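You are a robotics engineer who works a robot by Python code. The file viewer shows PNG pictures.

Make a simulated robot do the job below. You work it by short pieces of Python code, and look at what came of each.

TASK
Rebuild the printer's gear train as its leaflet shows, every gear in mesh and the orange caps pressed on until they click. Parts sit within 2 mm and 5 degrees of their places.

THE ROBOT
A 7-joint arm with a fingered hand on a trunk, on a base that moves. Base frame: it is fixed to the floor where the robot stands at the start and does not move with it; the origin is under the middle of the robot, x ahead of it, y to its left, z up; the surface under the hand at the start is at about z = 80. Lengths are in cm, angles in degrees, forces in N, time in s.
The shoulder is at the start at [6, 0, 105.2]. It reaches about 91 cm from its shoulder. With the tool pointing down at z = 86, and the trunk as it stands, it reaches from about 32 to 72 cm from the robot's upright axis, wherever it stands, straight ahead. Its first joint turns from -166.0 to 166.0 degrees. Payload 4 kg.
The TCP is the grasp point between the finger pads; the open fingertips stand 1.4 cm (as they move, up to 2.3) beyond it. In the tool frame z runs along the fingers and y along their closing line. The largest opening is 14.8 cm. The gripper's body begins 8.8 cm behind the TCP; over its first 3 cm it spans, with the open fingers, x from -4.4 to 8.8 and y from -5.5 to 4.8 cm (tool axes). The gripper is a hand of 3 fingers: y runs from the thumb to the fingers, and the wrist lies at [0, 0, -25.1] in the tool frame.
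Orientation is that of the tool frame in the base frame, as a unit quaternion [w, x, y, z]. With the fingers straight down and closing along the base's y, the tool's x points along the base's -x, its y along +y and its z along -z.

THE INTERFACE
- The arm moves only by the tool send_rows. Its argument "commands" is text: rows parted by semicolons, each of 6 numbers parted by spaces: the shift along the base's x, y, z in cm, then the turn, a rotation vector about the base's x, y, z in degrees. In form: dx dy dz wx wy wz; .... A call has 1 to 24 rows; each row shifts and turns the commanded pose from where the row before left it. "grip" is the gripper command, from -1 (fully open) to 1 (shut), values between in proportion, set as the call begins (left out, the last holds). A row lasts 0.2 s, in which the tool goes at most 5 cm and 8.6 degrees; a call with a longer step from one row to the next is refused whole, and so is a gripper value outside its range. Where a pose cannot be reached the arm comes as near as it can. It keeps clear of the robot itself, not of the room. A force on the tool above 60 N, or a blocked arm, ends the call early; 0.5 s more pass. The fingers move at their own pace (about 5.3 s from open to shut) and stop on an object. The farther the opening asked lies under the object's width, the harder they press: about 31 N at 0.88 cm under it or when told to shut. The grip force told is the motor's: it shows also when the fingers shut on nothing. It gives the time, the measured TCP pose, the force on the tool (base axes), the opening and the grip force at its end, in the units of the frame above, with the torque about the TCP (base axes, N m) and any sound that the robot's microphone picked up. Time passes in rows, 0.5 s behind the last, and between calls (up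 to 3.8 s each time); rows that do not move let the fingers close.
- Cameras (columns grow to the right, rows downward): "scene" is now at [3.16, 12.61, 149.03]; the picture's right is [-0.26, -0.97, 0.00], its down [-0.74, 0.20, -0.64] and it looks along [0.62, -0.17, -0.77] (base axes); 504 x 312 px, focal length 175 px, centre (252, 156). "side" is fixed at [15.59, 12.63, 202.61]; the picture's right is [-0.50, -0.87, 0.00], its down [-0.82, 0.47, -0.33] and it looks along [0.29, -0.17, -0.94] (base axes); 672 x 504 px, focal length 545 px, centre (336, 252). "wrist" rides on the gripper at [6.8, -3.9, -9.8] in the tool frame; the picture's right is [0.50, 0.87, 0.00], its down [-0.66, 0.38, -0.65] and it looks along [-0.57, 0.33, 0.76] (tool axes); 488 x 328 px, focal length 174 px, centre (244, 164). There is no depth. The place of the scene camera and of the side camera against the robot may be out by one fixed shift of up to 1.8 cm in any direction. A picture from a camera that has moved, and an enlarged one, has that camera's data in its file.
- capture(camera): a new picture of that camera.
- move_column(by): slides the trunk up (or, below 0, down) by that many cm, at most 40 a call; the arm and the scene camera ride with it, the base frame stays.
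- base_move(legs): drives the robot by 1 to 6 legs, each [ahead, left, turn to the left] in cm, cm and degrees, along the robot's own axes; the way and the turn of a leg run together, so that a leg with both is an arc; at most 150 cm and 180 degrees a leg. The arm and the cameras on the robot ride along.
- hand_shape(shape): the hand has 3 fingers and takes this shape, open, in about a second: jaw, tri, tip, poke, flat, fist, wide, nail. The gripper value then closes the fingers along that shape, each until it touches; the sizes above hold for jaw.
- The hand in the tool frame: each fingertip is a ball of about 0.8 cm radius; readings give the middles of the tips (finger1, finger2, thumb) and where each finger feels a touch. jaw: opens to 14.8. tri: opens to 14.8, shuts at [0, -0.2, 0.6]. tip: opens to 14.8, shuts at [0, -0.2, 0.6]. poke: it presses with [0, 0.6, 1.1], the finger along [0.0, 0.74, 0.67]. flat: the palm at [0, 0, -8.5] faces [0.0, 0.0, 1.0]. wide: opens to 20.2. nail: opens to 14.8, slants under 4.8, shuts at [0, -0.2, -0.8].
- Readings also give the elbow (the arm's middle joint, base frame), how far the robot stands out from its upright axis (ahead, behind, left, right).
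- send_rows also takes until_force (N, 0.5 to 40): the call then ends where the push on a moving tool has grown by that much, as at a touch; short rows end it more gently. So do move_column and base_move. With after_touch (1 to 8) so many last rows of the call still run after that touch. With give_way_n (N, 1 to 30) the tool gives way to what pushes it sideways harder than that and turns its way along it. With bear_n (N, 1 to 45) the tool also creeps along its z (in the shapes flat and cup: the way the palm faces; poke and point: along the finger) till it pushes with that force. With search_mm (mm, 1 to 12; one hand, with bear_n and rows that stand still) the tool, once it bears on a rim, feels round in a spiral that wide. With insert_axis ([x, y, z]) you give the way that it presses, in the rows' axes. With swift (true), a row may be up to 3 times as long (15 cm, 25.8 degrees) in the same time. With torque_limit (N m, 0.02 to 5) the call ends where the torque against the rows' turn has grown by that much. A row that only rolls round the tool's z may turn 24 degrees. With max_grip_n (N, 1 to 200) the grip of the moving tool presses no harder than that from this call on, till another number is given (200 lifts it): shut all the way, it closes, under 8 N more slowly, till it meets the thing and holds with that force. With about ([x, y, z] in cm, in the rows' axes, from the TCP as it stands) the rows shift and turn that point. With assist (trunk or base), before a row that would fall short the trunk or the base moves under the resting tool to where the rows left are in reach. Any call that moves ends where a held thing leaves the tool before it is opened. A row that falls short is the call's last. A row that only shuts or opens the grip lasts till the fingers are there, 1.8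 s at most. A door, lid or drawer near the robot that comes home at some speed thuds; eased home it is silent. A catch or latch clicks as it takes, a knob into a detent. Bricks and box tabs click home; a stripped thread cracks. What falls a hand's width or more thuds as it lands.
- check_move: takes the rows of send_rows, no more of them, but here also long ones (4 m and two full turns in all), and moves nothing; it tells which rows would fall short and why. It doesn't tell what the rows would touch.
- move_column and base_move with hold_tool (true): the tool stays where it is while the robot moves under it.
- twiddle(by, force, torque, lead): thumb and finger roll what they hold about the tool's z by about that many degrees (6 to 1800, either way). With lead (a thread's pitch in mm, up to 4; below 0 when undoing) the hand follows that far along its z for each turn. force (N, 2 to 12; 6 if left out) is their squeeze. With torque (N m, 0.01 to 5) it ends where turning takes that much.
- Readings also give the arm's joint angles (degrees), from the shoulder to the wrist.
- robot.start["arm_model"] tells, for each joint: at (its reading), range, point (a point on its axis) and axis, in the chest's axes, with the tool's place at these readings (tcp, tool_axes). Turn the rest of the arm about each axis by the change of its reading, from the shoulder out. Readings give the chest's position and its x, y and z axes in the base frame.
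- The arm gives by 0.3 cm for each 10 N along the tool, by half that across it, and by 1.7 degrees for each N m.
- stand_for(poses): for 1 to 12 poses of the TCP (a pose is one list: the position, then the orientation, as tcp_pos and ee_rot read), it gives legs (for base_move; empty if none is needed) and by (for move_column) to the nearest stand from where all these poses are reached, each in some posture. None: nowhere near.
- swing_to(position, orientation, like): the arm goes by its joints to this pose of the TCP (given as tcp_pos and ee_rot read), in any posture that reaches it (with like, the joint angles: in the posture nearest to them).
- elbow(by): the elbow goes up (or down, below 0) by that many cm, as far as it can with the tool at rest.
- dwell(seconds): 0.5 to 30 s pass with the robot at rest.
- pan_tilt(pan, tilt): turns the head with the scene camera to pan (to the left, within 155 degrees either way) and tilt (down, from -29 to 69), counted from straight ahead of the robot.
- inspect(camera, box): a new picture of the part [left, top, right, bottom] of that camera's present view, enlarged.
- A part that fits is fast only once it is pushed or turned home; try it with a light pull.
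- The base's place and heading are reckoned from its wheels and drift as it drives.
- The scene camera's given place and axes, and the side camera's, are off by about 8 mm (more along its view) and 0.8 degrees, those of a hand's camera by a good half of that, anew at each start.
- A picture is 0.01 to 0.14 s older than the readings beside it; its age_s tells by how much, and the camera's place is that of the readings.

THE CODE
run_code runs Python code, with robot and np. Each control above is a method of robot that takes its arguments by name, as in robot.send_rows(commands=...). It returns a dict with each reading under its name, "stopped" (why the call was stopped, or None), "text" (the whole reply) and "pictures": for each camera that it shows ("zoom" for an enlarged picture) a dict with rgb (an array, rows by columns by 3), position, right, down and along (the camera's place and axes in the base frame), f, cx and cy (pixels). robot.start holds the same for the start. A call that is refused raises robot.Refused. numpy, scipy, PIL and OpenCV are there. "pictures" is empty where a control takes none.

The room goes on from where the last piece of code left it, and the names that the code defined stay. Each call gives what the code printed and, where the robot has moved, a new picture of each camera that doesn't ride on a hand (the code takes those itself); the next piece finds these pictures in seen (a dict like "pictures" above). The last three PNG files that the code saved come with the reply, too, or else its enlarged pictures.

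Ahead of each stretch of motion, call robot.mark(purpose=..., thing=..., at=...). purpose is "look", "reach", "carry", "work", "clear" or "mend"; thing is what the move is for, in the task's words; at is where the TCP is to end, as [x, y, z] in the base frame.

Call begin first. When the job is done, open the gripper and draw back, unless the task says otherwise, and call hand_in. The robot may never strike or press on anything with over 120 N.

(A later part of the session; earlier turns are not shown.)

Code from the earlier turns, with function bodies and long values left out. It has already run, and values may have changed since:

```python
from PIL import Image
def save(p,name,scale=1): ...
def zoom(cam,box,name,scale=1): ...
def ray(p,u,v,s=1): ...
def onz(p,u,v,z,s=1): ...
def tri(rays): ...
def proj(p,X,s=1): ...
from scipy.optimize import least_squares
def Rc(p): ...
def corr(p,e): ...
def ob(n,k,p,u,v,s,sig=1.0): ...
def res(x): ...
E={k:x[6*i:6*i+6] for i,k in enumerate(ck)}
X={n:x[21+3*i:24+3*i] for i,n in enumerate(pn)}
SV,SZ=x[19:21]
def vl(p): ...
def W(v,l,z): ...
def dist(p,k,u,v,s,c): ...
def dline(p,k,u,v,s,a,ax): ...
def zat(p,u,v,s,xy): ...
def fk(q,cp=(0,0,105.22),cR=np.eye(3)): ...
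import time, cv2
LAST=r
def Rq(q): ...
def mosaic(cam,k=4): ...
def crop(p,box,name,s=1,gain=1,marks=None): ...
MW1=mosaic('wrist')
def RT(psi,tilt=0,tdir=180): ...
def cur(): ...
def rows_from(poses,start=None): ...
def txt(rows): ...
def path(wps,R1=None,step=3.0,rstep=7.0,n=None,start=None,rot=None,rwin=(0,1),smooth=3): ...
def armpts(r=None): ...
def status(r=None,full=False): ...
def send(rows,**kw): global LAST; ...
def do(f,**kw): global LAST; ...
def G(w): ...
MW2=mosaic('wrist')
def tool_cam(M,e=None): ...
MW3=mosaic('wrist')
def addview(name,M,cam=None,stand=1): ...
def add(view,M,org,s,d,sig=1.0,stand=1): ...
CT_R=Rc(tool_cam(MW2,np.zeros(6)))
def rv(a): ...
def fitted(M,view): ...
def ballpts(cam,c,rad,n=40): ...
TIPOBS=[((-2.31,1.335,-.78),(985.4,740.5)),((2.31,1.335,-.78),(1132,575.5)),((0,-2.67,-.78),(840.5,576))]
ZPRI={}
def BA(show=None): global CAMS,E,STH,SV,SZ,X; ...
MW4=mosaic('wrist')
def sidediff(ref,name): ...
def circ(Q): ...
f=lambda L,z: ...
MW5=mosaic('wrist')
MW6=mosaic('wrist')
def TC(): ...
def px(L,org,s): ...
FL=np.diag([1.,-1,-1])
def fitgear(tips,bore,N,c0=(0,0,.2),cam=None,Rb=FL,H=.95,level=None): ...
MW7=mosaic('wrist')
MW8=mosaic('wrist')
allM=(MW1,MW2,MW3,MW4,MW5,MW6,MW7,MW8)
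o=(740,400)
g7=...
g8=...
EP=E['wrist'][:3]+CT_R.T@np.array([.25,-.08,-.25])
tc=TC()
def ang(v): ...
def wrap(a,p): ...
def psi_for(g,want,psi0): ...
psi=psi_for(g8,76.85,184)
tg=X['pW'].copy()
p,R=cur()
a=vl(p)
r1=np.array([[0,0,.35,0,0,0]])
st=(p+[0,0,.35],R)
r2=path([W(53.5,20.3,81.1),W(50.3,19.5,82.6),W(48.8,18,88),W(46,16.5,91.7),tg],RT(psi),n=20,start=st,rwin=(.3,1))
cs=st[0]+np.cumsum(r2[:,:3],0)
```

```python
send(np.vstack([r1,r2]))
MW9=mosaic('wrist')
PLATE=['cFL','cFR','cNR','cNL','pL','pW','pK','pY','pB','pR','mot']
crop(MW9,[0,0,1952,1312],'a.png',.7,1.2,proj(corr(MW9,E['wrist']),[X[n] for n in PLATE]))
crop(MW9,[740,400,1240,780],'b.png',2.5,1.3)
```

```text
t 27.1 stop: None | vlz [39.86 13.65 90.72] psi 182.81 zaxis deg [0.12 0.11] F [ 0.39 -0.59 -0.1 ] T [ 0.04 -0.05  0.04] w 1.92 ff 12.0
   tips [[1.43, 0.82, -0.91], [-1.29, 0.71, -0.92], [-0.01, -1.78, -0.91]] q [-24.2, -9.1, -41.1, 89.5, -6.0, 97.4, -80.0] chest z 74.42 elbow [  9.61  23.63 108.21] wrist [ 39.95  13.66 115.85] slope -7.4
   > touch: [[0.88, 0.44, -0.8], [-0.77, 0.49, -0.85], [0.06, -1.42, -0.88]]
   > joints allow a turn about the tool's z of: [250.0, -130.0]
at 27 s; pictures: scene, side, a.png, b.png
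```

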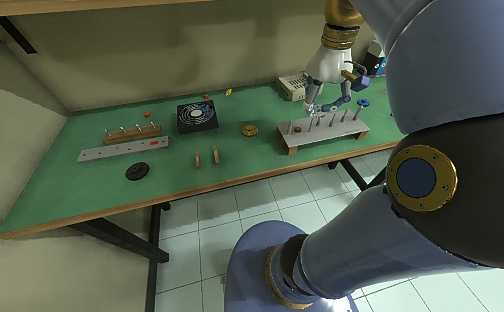

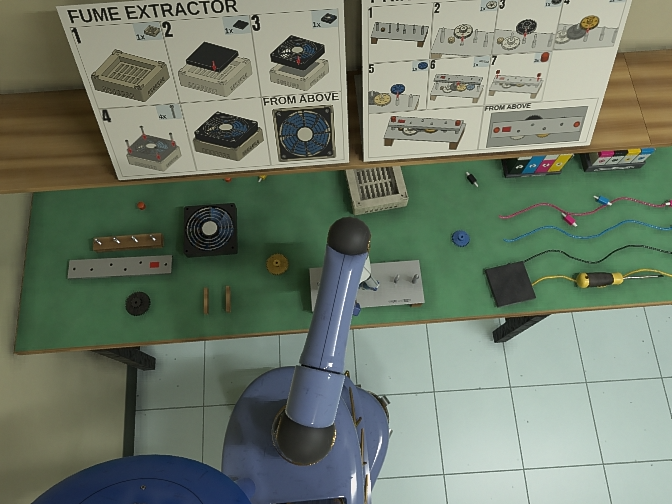

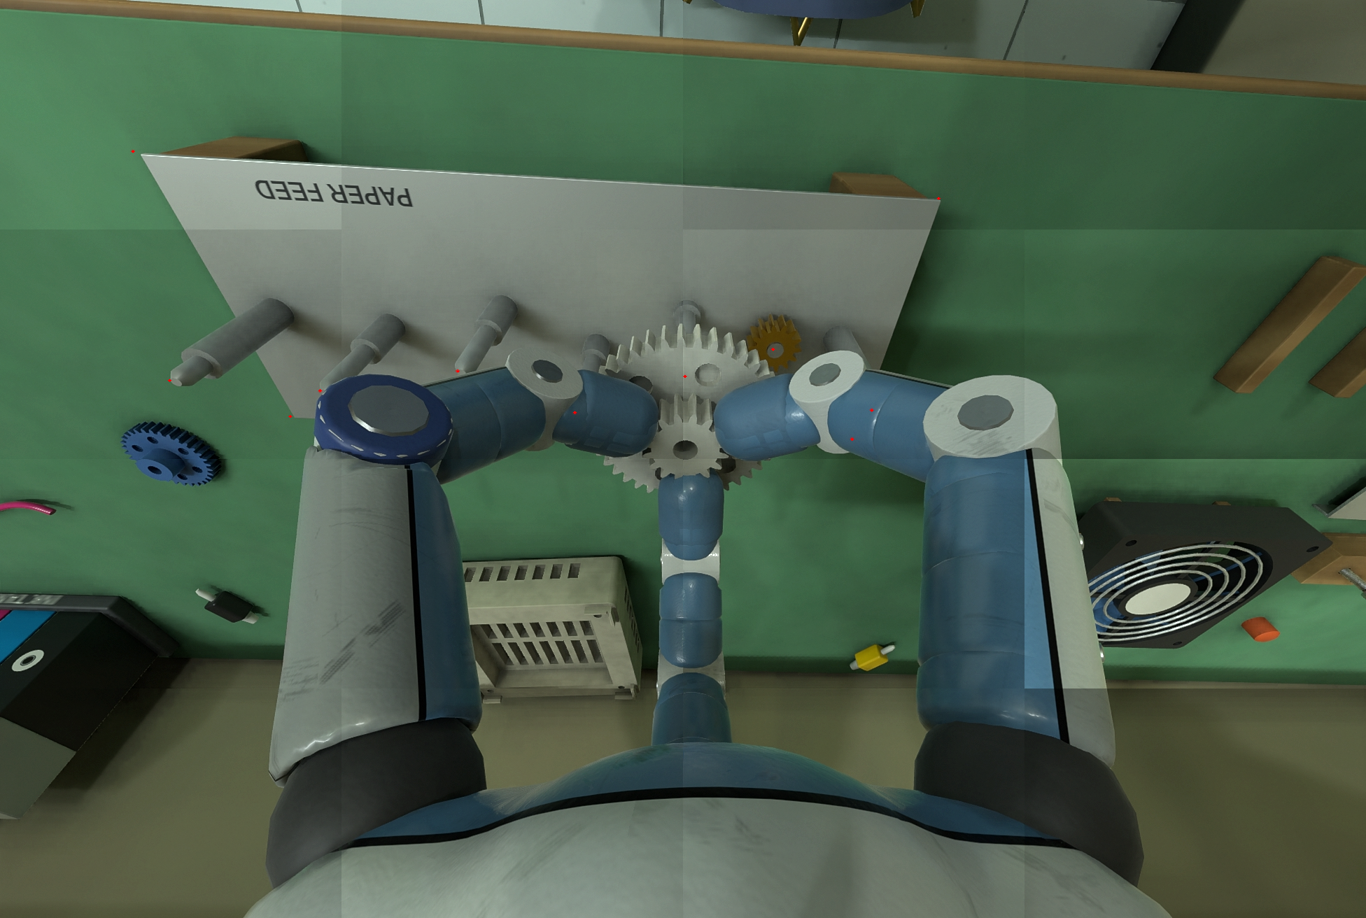

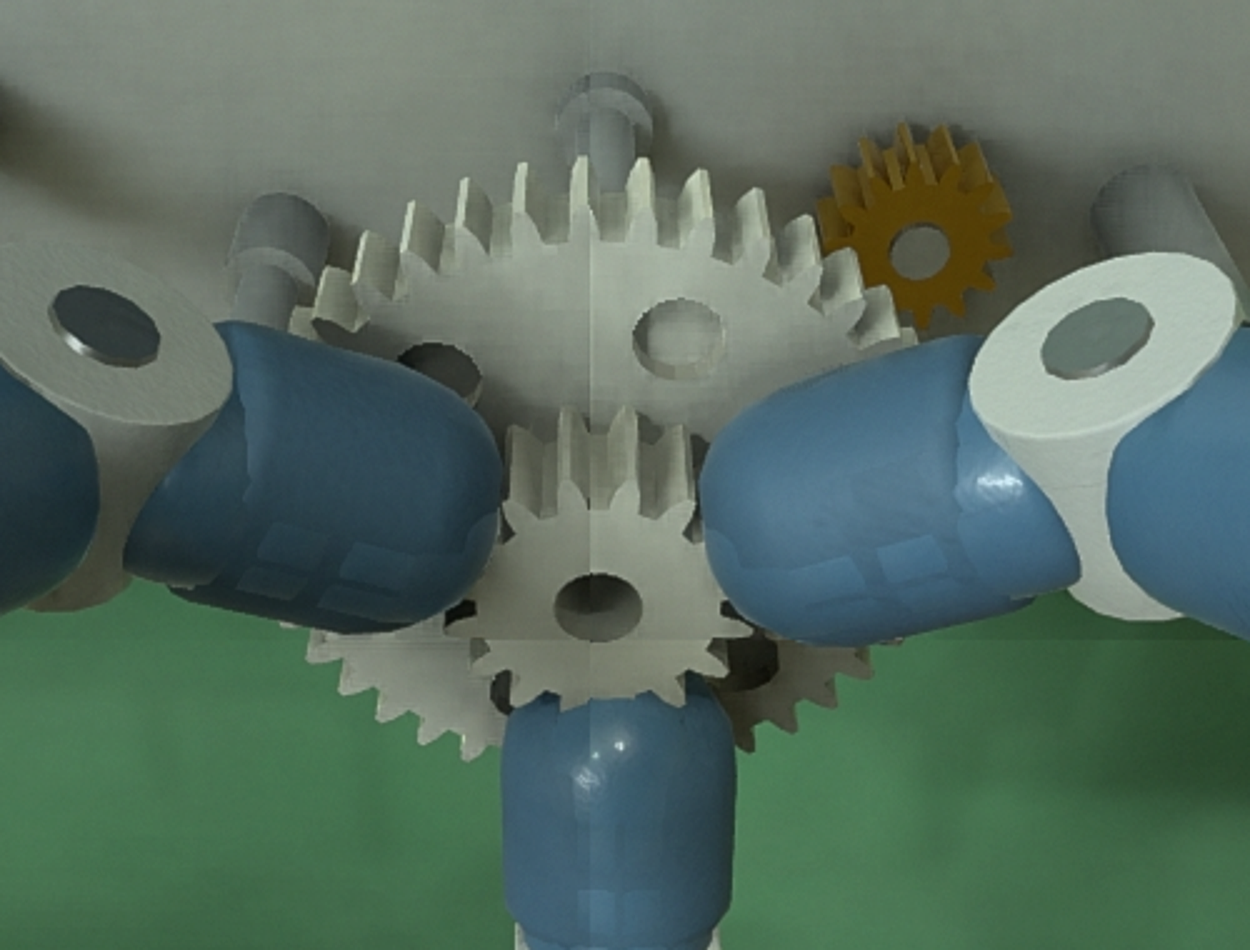

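```python
def sheet(M,names,name='a.png',h=40,s=3,cols=5,gain=1.4,XX=None):
    global SH
    XX=XX or X; c=corr(M,E[M['cam']]); T=2*h*s; rows=(len(names)+cols-1)//cols; out=np.zeros((rows*T,min(cols,len(names))*T,3),np.uint8); SH={}
    for i,n in enumerate(names):
        u,v=np.round(proj(c,XX[n])).astype(int)
        t=np.array(Image.fromarray(M['rgb']).crop((u-h,v-h,u+h,v+h)).resize((T,T),Image.BICUBIC)); t=np.clip(t*gain,0,255).astype(np.uint8)
        cv2.putText(t,n,(3,14),0,.5,(255,255,0),1); t[0]=0; t[:,0]=0
        x,y=i%cols*T,i//cols*T; out[y:y+T,x:x+T]=t; SH[n]=(u-h-x/s,v-h-y/s,s)
    Image.fromarray(out).save(name)
def unsheet(d): return {n:(SH[n][0]+u/SH[n][2],SH[n][1]+v/SH[n][2]) for n,(u,v) in d.items()}
sheet(MW9,['cNL','cNR','cFR','pR','pY','mot','gB','box1','box2','cap1'])
zz=zoom('scene',[275,85,359,137],'b.png',2.5)
```

```text
at 27 s; pictures: a.png, b.png
```

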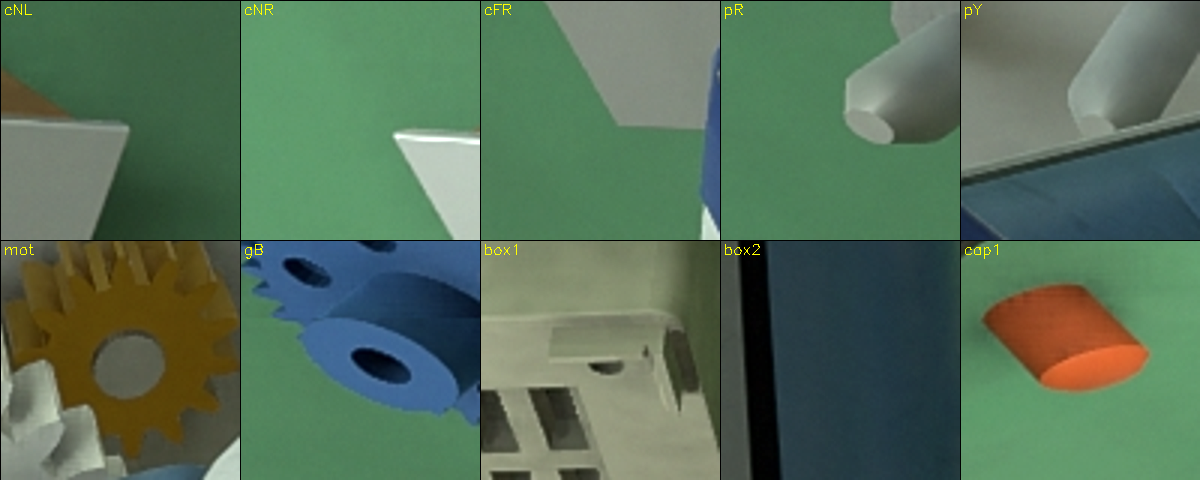

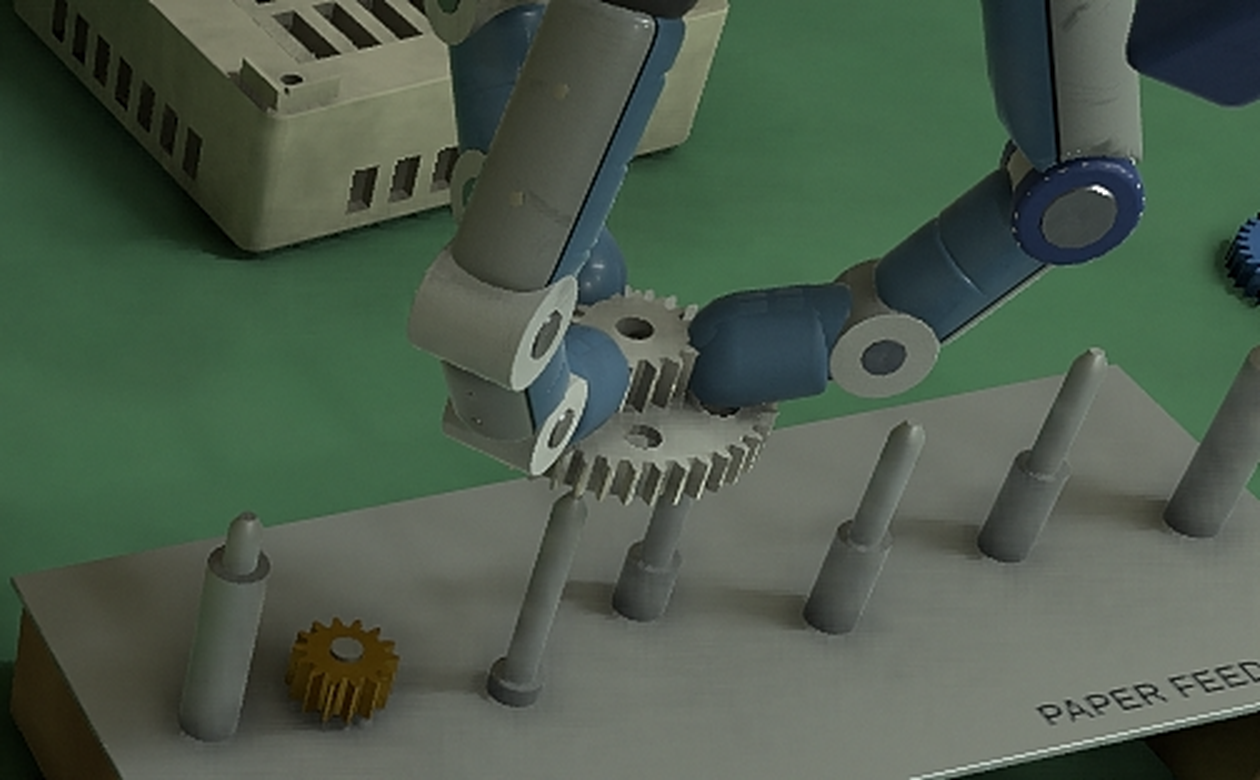

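```python
add('w9',MW9,(0,0),1,unsheet(dict(cNL=(129,128),cNR=(394,136),cFR=(617,125),pR=(870,126),pY=(1096,128),mot=(130,367),gB=(381,366),cap1=(1094,368))))
add('s9',zz,(0,0),2.5,{},1) if False else None
zz['cam']='scene'; add('s9',zz,(0,0),2.5,dict(cFL=(10,579),cFR=(1115,365),pL=(247,517),pY=(909,425),pB=(1094,353),mot=(347,647),box1=(291,79)))
BA(['pW','pK','mot'])
def toolpose(view):
    pc,Rc_=CAMS[view]; t=TC(); Rt=Rc_@np.stack([t['right'],t['down'],t['along']],1).T; return pc-Rt@t['position'],Rt
g9=fitgear(px([(581,208),(518,213),(458,229),(401,254),(352,287),(644,210),(708,222),(768,241),(821,270),(866,306),(306,661),(340,695),(378,722),(420,744),(466,761),(752,752),(796,732),(837,707),(872,677)],o,2.5),px((598,607),o,2.5),40)
def report(g,view,pin):
    p,R=toolpose(view); c=p+R@g['c']; Rg=R@g['R']; b=c-.7*Rg[:,2]
    print('tool by vision',vl(p),'read',vl(cur()[0]),'| bore bottom',vl(b),'need',vl(X[pin]-b),'gear axis tilt deg',np.degrees(vl(Rg[:,2])[:2]),'tooth at %.2f'%(ang(Rg[:,0])%(360/g['N'])))
    return b,Rg
b,Rg=report(g9,'w9','pW'); print(76.85%9)
print(proj(fitted(zz,'s9'),b+1.65*Rg[:,2],2.5),'seen (635,328)')
```

```text
{'side': array([ 0.27,  1.19,  0.97, -0.18, -0.26,  0.36]), 'scene': array([ 0.37,  0.21,  0.11, -0.26, -0.44,  0.94]), 'wrist': array([-0.1 ,  0.27, -0.54, -0.34, -0.15,  0.26])} sd wrist [0.02 0.02 0.06 0.08 0.1  0.12] 
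shelf -25.78115689028116 [ 55.47 110.72] [0.11 0.08] drift [ 0.02  0.27 -0.09] rms 0.5412622605473524
s4 [-0.01  0.01 -0.   -0.   -0.   -0.  ]
w9 [-0.04 -0.02 -0.03  0.07 -0.12 -0.02]
s9 [-0.   -0.02 -0.01  0.01  0.   -0.  ]
outliers [('box1', 'w3', array([-2.5 ,  1.64])), ('pW', 'w1', array([-0.3,  2.8]))]
mot [40.61 17.12 84.98] [0.05 0.04 0.06]
pK [41.36 10.37 88.3 ] [0.05 0.04 0.05]
pW [39.85 13.83 88.3 ] [0.05 0.03 0.05]
gear centre(disc top) [ 0.04 -0.08 -0.05] tilt [-0.31 -0.45] phase 5.13 rms 0.98
tool by vision [39.97 13.79 90.71] read [39.86 13.65 90.72] | bore bottom [39.91 13.74 90.06] need [-0.06  0.09 -1.76] gear axis tilt deg [-0.7  -0.11] tooth at 4.95
4.849999999999994
[627.21 330.12] seen (635,328)
at 27 s; pictures: none, as the robot has not moved
```

```python
w9=fitted(MW9,'w9'); s9=fitted(zz,'s9')
q=tri([ray(w9,*px((598,607),o,2.5)),ray(s9,635,328,2.5)]); print(vl(q[0]),q[1],vl(b+1.65*Rg[:,2]))
q=tri([ray(w9,*px((105,322),o,2.5)),ray(s9,884,358,2.5)]); print(vl(q[0]),q[1])
ax=[np.r_[X['pW'][:2],z] for z in (84.03,86,88.3,90,91.7)]
p,R=toolpose('w9'); tp=p+g9['tips']@R.T
crop(zz,[130,90,370,300],'a.png',5,1.3,proj(s9,np.vstack([ax,tp,[X['pY']]])))
crop(MW9,[820,410,1140,730],'b.png',3.5,1.3,proj(w9,np.vstack([ax,tp])))
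```

```text
[39.72 13.73 91.86] [0.004, 0.004] [39.89 13.74 91.71]
[37.32 10.77 92.31] [0.006, 0.006]
at 27 s; pictures: a.png, b.png
```

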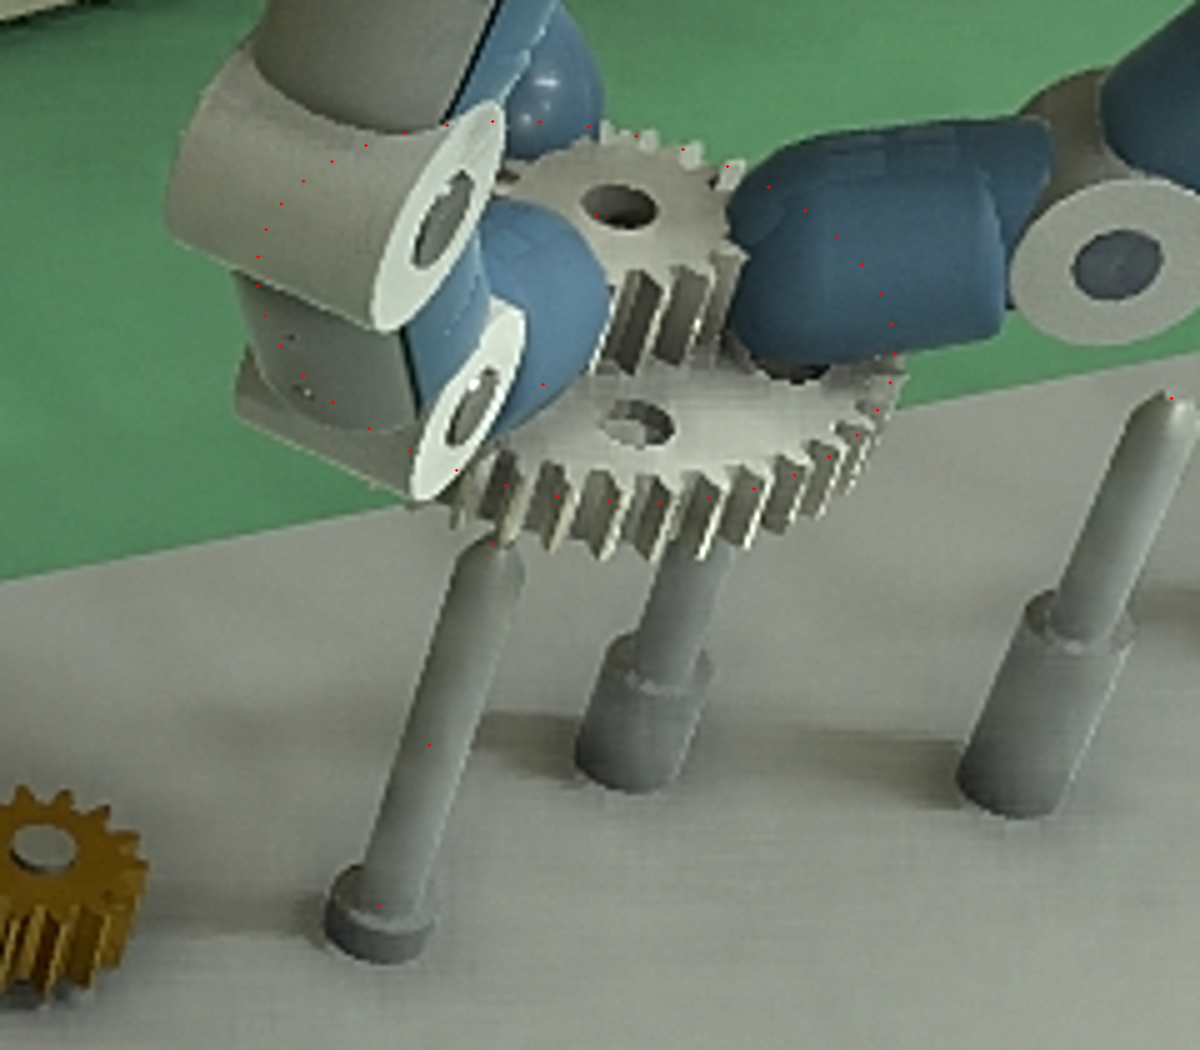

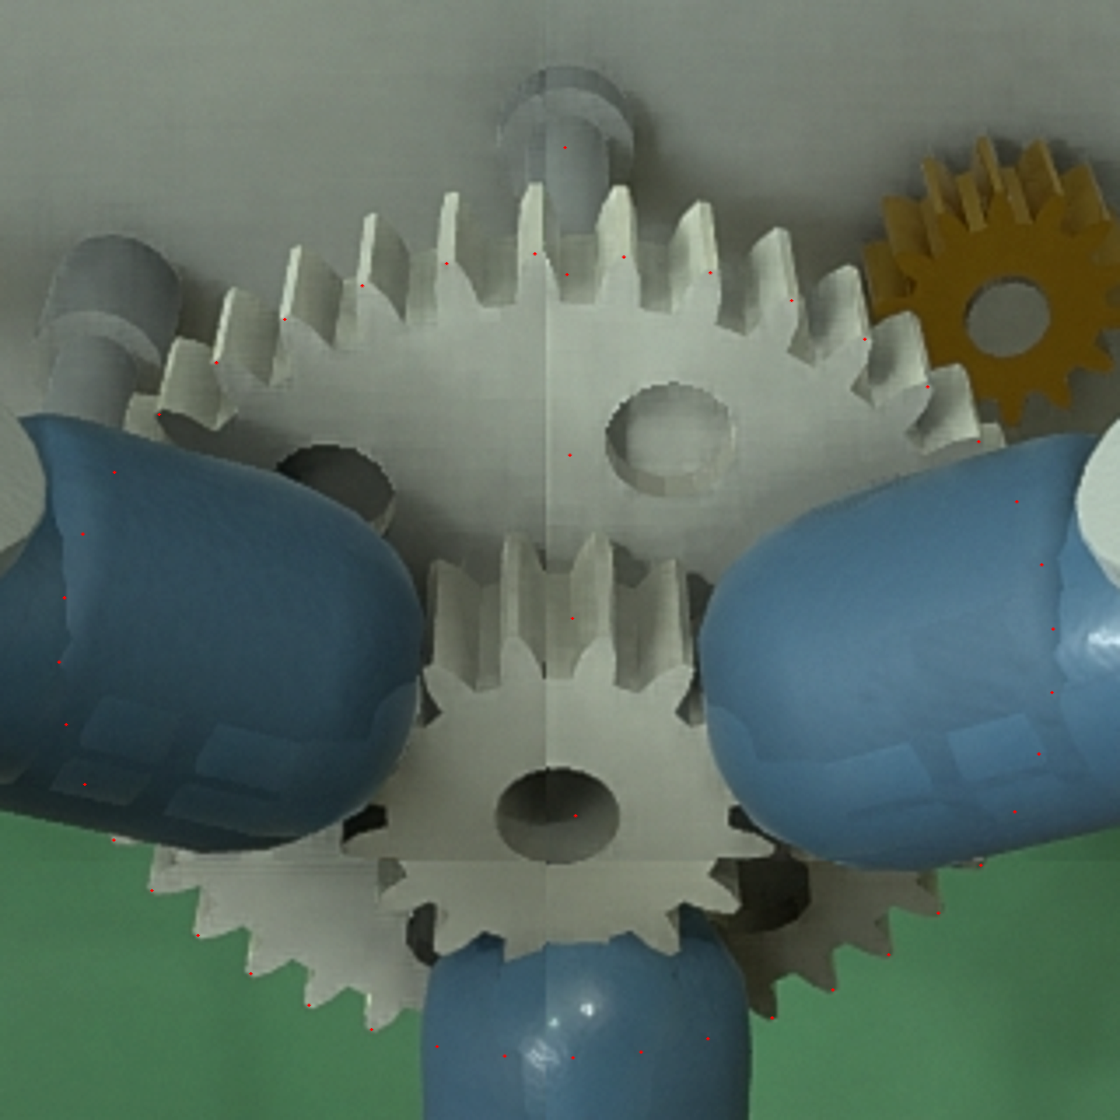

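```python
def row(v=0,l=0,z=0,rv_=0,rl=0,rz=0): return np.r_[W(v,l,z),W(rv_,rl,rz)]
rows=[row(.05,.09,-.5,rl=.5),row(z=-.5),row(z=-.45)]+[row(z=-.25)]*4+[row(z=-.4)]*6+[row(z=-.2)]*8
send(rows,until_force=5)
MW10=mosaic('wrist')
crop(MW10,[740,400,1340,800],'a.png',2,1.3)
zz=zoom('scene',[275,95,359,147],'b.png',2.5)
```

```text
t 31.8 stop: stopped in row 21: the force on the tool changed by as much as was asked; the commanded pose now lies on the row's line, as far along as the tool got | vlz [39.94 13.92 84.61] psi 182.81 zaxis deg [-0.46  0.12] F [ 0.98 -0.42  1.  ] T [ 0.01 -0.02  0.02] w 1.98 ff 10.8
   tips [[1.31, 0.78, -0.93], [-1.29, 0.71, -0.92], [0.01, -1.88, -0.85]] q [-26.5, -11.2, -42.6, 101.6, -7.5, 87.3, -77.8] chest z 74.42 elbow [  8.93  22.85 107.73] wrist [ 40.13  13.8  109.75] slope 3.3
   > touch: [[0.87, 0.44, -0.85], [-0.92, 0.49, -0.83], [-0.04, -1.42, -0.96]]
   > joints allow a turn about the tool's z of: [250.0, -140.0]
   > stopped in row 21: the force on the tool changed by as much as was asked; the commanded pose now lies on the row's line, as far along as the tool got
at 32 s; pictures: scene, side, a.png, b.png
```

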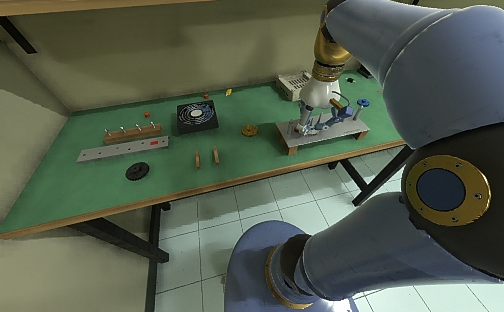

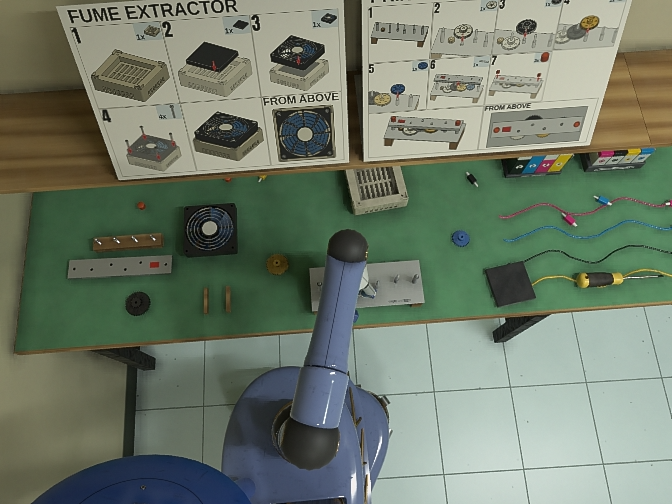

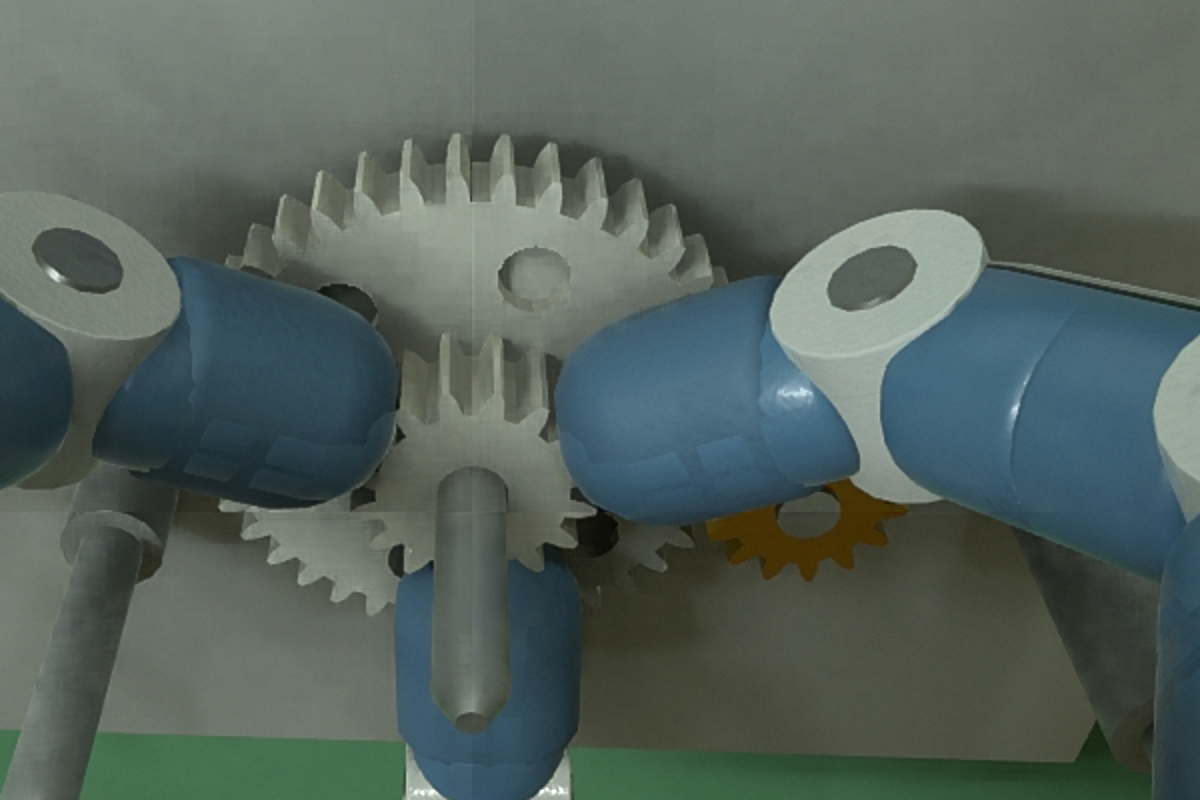

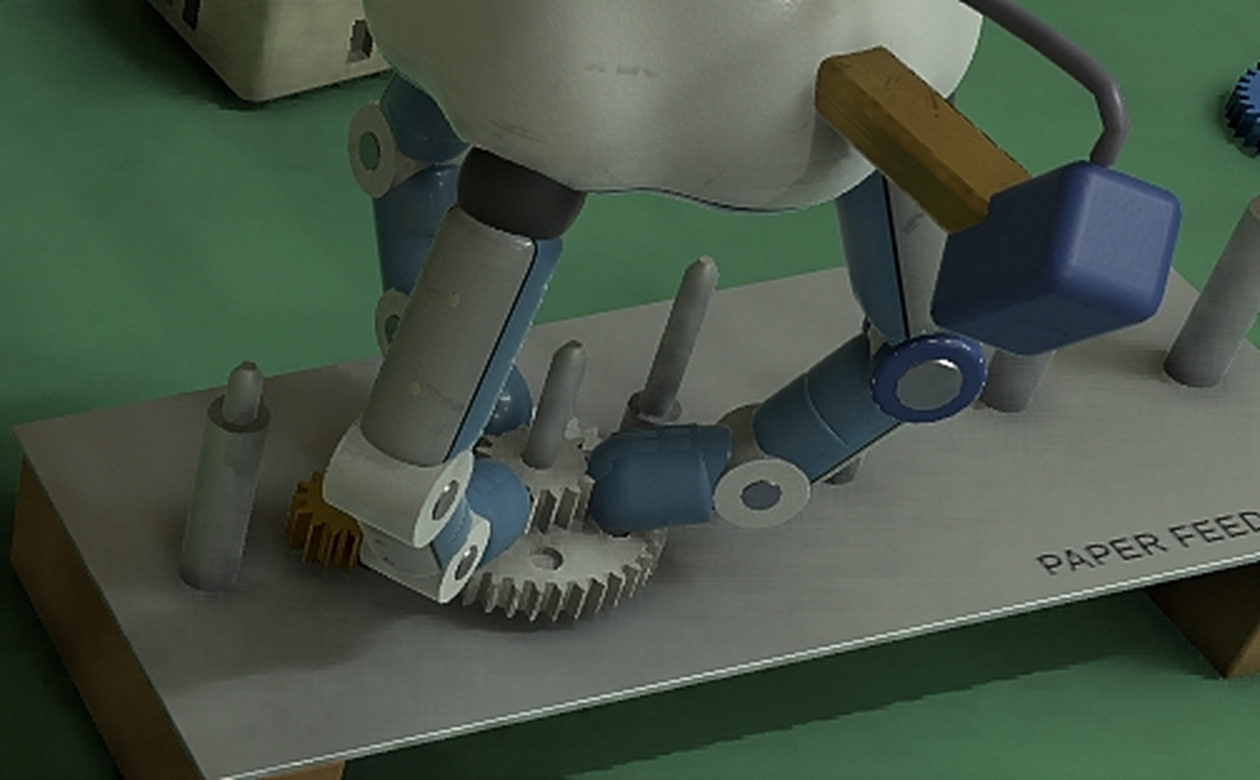

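```python
print('white top z',zat(fitted(zz,'s9'),540,456,2.5,X['pW']))
p,R=cur(); a=vl(p)
robot.mark(purpose='clear',thing='white gear',at=[float(p[0]),float(p[1]),90.5])
send([row(),row(),row(z=.6),row(z=1.8),row(z=2.4)],grip=G(3.7))
sd=corr(robot.capture(camera='side')['pictures']['side'],E['side'])
tg=X['gK'].copy(); tg[2]=84.0
robot.mark(purpose='reach',thing='black gear',at=[float(tg[0]),float(tg[1]),80.7])
send(path([W(40,16,92),W(41,50,90),tg],RT(120),step=4,n=18))
MW11=mosaic('wrist')
crop(MW11,[740,260,1240,700],'a.png',2.5,2.2)
zz=zoom('scene',[275,95,359,147],'b.png',2.5)
zs=zoom('side',[310,245,422,329],'c.png',2)
```

```text
white top z 85.81433956952763
t 34.7 stop: None | vlz [39.71 13.92 89.4 ] psi 182.81 zaxis deg [-0.45  0.24] F [ 0.54  0.03 -0.9 ] T [-0.01  0.    0.01] w 3.57 ff 0.0
   tips [[2.36, 1.34, -0.81], [-2.25, 1.24, -0.86], [0.01, -2.55, -0.76]] q [-26.3, -10.0, -42.3, 92.3, -6.7, 95.6, -78.9] chest z 74.42 elbow [  9.56  23.12 108.01] wrist [ 40.02  13.78 114.54] slope -5.1
   > joints allow a turn about the tool's z of: [250.0, -130.0]
t 38.8 stop: None | vlz [41.61 61.38 83.98] psi 120.06 zaxis deg [-0.6 -0.3] F [-0.94 -0.11 -0.8 ] T [ 0.02 -0.    0.03] w 3.57 ff 0.0
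   tips [[2.36, 1.34, -0.81], [-2.25, 1.24, -0.86], [0.01, -2.55, -0.76]] q [-50.5, 18.5, -3.0, 71.0, 1.3, 91.1, 47.8] chest z 74.38 elbow [ 20.18  37.4  105.11] wrist [ 41.97  61.41 109.11] slope -0.5
   > joints allow a turn about the tool's z of: [130.0, -230.0]
at 39 s; pictures: scene, side, a.png, b.png, c.png
```

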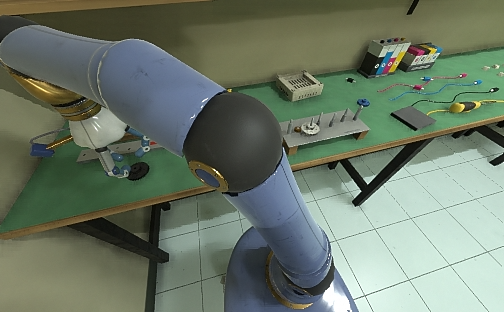

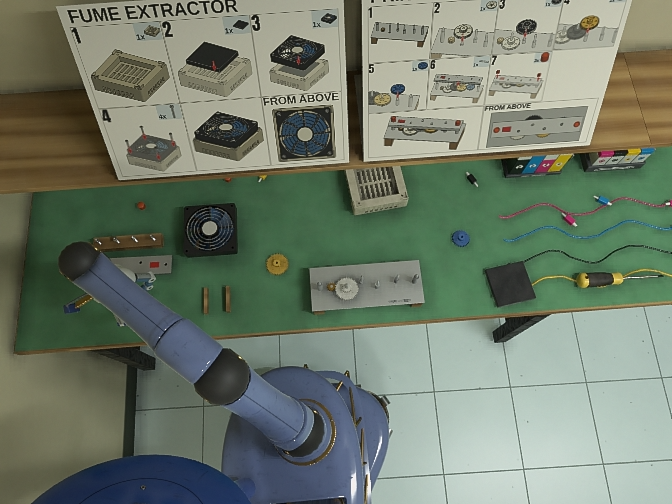

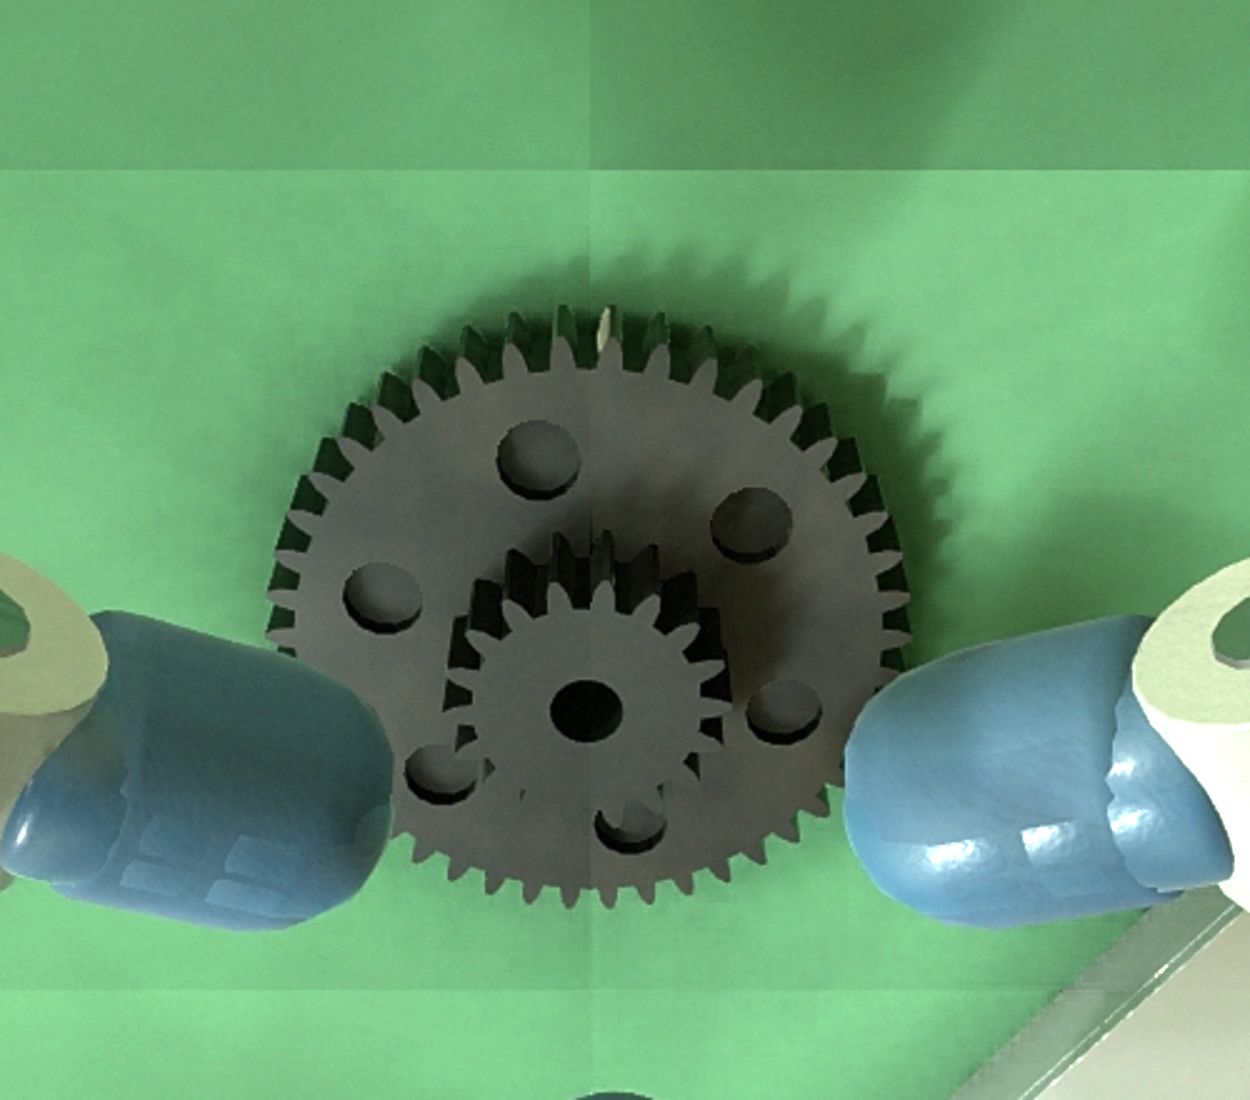

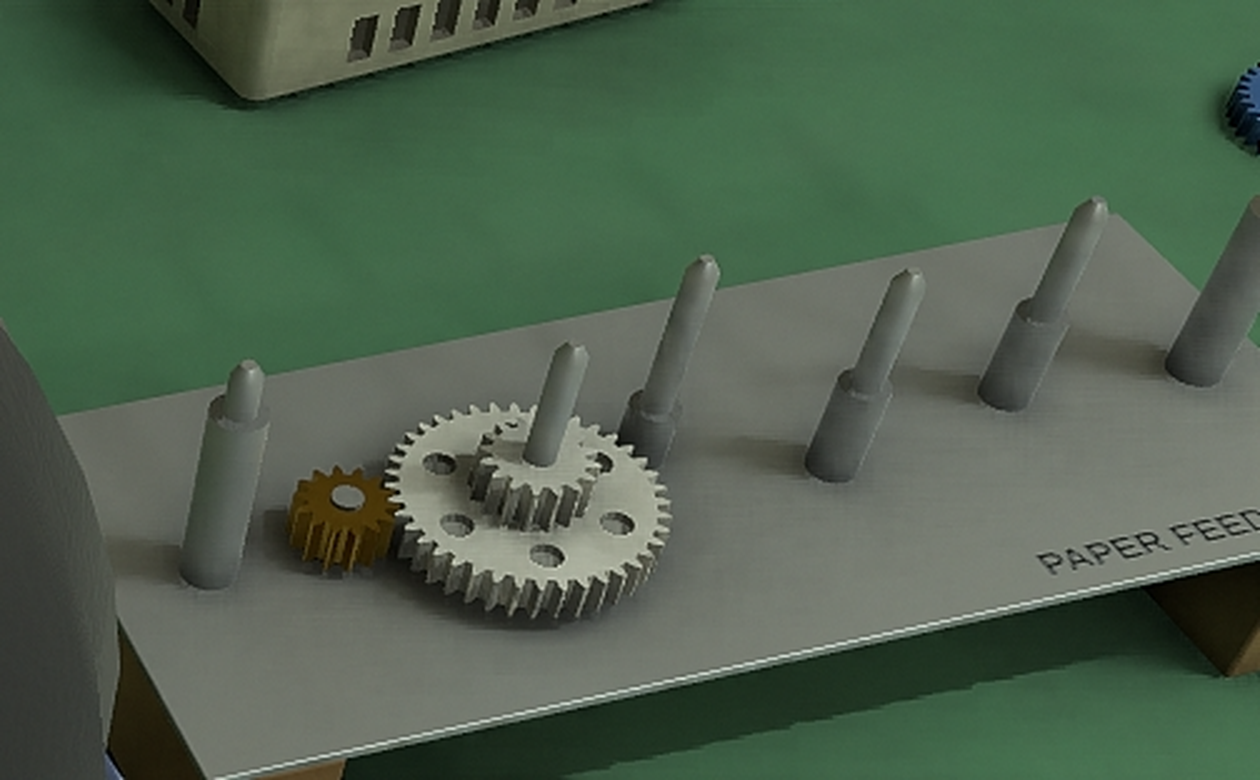

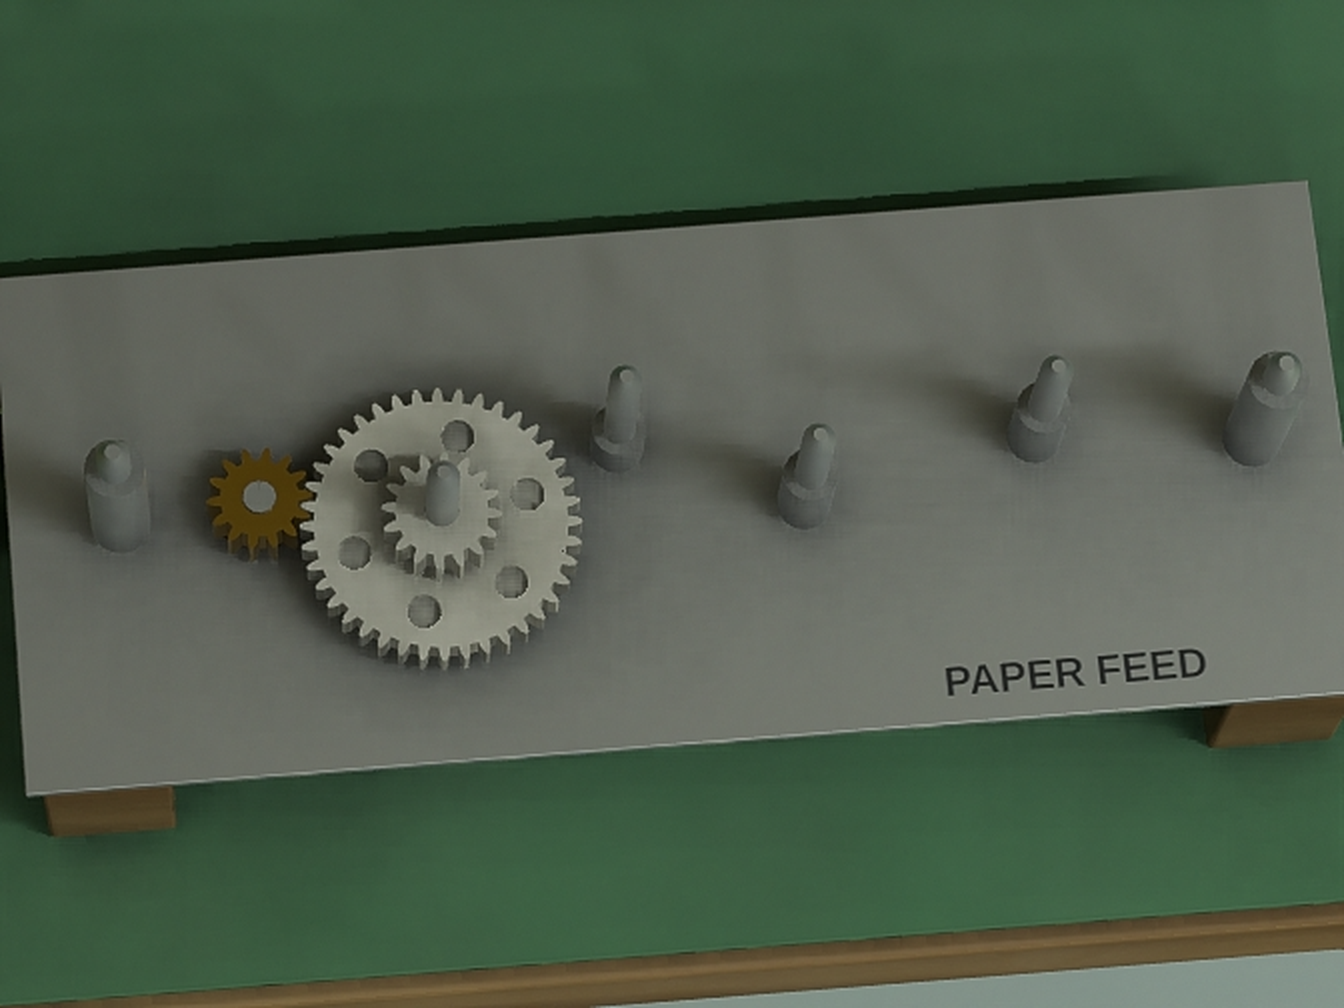

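```python
def fitgear(tips,bore,N,c0=(0,0,.2),cam=None,Rb=FL,H=.95,level=None):
    cam=cam or TC(); Rr=(N+2)*.0625-.018
    def model(x):
        R=rv([x[3],x[4],0])@Rb; a=np.radians(x[5])+np.arange(N)*2*np.pi/N
        return x[:3]+(np.c_[Rr*np.cos(a),Rr*np.sin(a),0*a])@R.T,x[:3]+R@[0,0,H],R
    def res(x):
        T_,B,_=model(x); q=proj(cam,T_); d=q[None]-tips[:,None]; k=np.linalg.norm(d,axis=2).argmin(1)
        r=list(d[np.arange(len(tips)),k].ravel())
        if bore is not None: r+=list(2*(proj(cam,B)-bore))
        if level: r+=list(x[3:5]*level)
        return np.array(r)
    s=min((least_squares(res,np.r_[c0,0,0,ph]) for ph in np.arange(4)*90/N),key=lambda s:s.cost); x=s.x
    print('gear centre(disc top)',x[:3],'tilt',x[3:5],'phase %.2f'%(x[5]%(360/N)),'rms %.2f'%np.sqrt(np.mean(s.fun**2)))
    return dict(c=x[:3],R=model(x)[2]@rv([0,0,x[5]]),N=N,tips=model(x)[0])
def phase(cam,L,z,N,s=1):
    Q=np.array([vl(onz(cam,u,v,z,s)) for u,v in L]); c,r_,s_=circ(Q); a=np.arctan2(Q[:,1]-c[1],Q[:,0]-c[0]); m=np.exp(1j*N*a).mean()
    print('centre',c,'r %.3f sd %.3f'%(r_,s_),'phase %.2f'%(np.degrees(np.angle(m))/N),'coh %.2f'%abs(m)); return np.degrees(np.angle(m))/N
sdz=fitted(zs,'side0')
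phW=phase(sdz,[(502,512),(498,490),(486,470),(465,457),(421,456),(401,468),(387,488),(382,510),(386,532),(398,551),(417,563),(440,567),(464,563),(484,551),(497,534)],85.7,16,2)
LW=[(439,387),(459,388),(417,390),(582,520),(581,541),(578,499),(301,535),(302,513),(303,556),(443,661),(422,660),(465,658),(339,429),(540,423),(341,622),(545,620)]
phase(sdz,LW,84.75,40,2); print(vl(onz(sdz,444,469,88.3,2)),vl(X['pW']))
sz=fitted(zz,'s9')
for z in (84.7,84.9): print(z,circ([vl(onz(sz,u,v,z,2.5)) for u,v in [(440,464),(457,525),(547,556),(617,523)]]),circ([vl(onz(sdz,u,v,z,2)) for u,v in [(458,436),(371,465),(355,552),(425,611),(511,581),(528,494)]]))
print(vl(onz(sz,572,346,88.3,2.5)))
o2=(740,260)
g=fitgear(px([(561,337),(612,337),(511,344),(462,357),(416,378),(374,406),(337,438),(308,474),(285,513),(273,555),(268,595),(662,344),(712,358),(759,379),(802,405),(838,438),(867,473),(888,513),(903,555),(910,597),(912,639),(610,908),(570,908),(530,904),(490,895),(451,882),(416,863),(650,904),(690,895),(728,882),(764,864),(797,842)],o2,2.5),px((586,711),o2,2.5),44,c0=(0,0,3.3))
p,R=cur(); print(vl(p+R@g['c']),vl(R@g['c']),np.degrees(vl(R@g['R'][:,2])))
crop(zs,[90,180,300,345],'a.png',6,1.5)
```

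```text
centre [39.85 13.81] r 1.098 sd 0.011 phase -6.17 coh 0.97
centre [39.86 13.81] r 2.613 sd 0.023 phase -3.70 coh 0.62
[39.89 13.8  88.3 ] [39.85 13.83 88.3 ]
84.7 (array([40.02, 13.65]), np.float64(1.7034475472615311), np.float64(0.00290485836823465)) (array([39.89, 13.81]), np.float64(1.6985136089728499), np.float64(0.00657274589315436))
84.9 (array([39.83, 13.8 ]), np.float64(1.6932135612757933), np.float64(0.002887406536577231)) (array([39.83, 13.82]), np.float64(1.6955999993617137), np.float64(0.0065614710846960324))
[39.87 13.81 88.3 ]
gear centre(disc top) [-0.02 -0.13  3.26] tilt [-0.68  0.26] phase 1.40 rms 0.56
[41.44 61.34 80.72] [-0.17 -0.03 -3.26] [-0.08  0.04 57.3 ]
at 39 s; pictures: a.png
```

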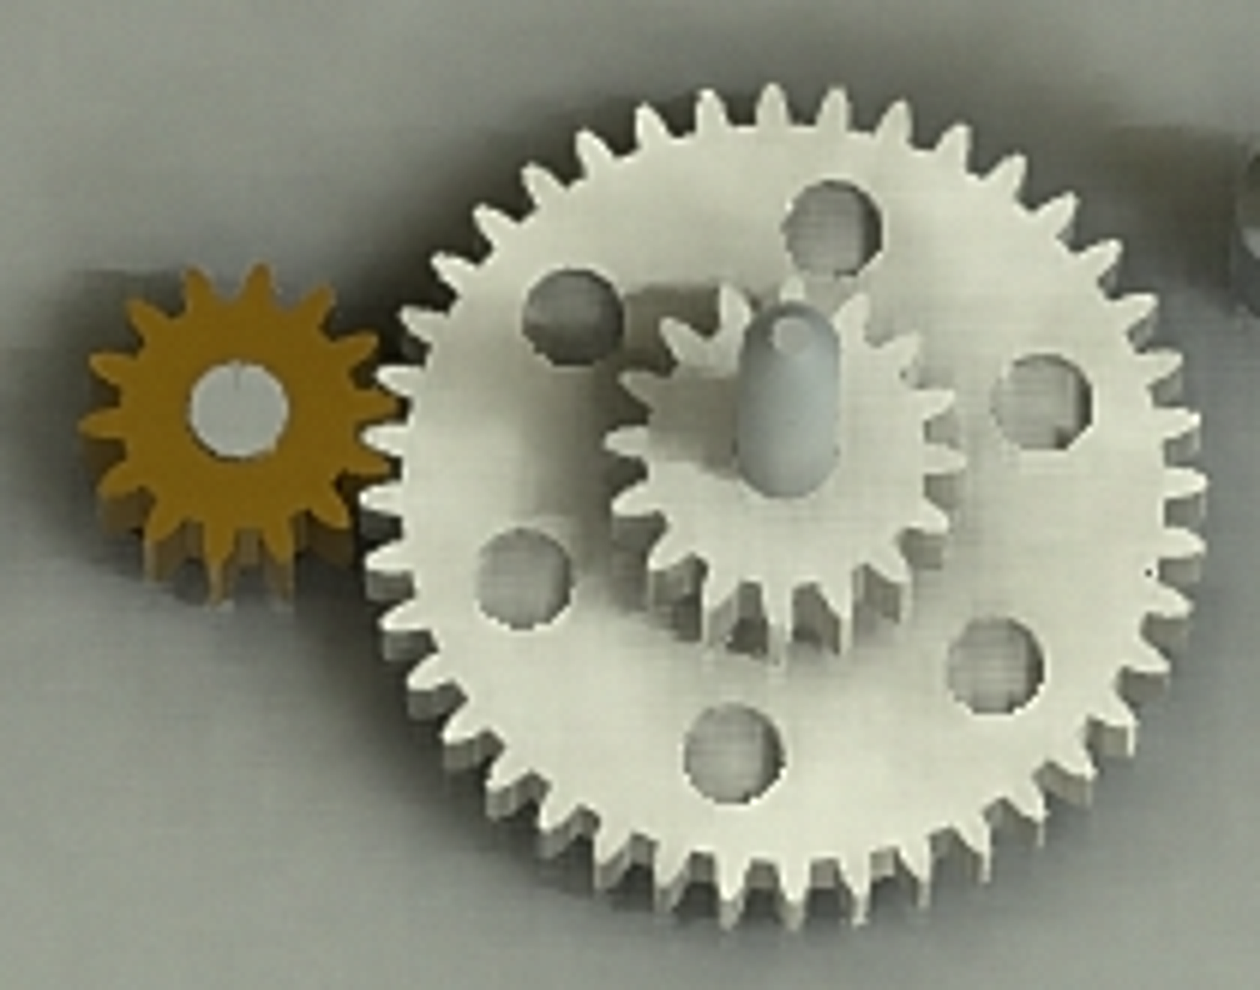

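```python
rows=[row(-.17,-.03,-1.0,rv_=.3,rl=-.6),row(z=-1.0),row(z=-.6),row(z=-.35),row(z=-.15),row(z=-.1),row(z=-.08),row(z=-.07)]
send(rows,until_force=2.5)
send([row()]*4,grip=1,max_grip_n=12)
MW12=mosaic('wrist')
crop(MW12,[740,400,1240,780],'a.png',2.5,2)
```

```text
t 41.1 stop: None | vlz [41.49 61.37 80.79] psi 120.22 zaxis deg [0.12 0.19] F [-0.79  0.51  0.7 ] T [ 0.05 -0.01  0.02] w 3.58 ff 0.1
   tips [[2.36, 1.34, -0.81], [-2.25, 1.24, -0.86], [0.01, -2.55, -0.76]] q [-50.7, 17.4, -2.7, 78.4, 1.0, 84.1, 48.0] chest z 74.38 elbow [ 19.82  37.13 105.25] wrist [ 41.55  61.31 105.8 ] slope 5.8
   > touch: [[1.84, 1.06, 0.06], -, -]
   > joints allow a turn about the tool's z of: [130.0, -230.0]
t 42.9 stop: None | vlz [41.51 61.37 80.76] psi 120.22 zaxis deg [0.12 0.19] F [ 0.13 -0.27  0.7 ] T [0.   0.   0.01] w 2.04 ff 11.8
   tips [[1.4, 0.81, -0.98], [-1.63, 0.93, -0.89], [-0.05, -1.8, -0.85]] q [-50.7, 17.4, -2.7, 78.4, 1.0, 84.1, 48.0] chest z 74.38 elbow [ 19.82  37.13 105.25] wrist [ 41.56  61.31 105.8 ] slope 5.8
   > mean force: [-0.04, 0.2, 0.24]
   > touch: [[0.94, 0.53, -0.69], [-1.08, 0.63, -0.69], [0.02, -1.25, -0.63]]
   > joints allow a turn about the tool's z of: [130.0, -230.0]
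at 43 s; pictures: scene, side, a.png
```

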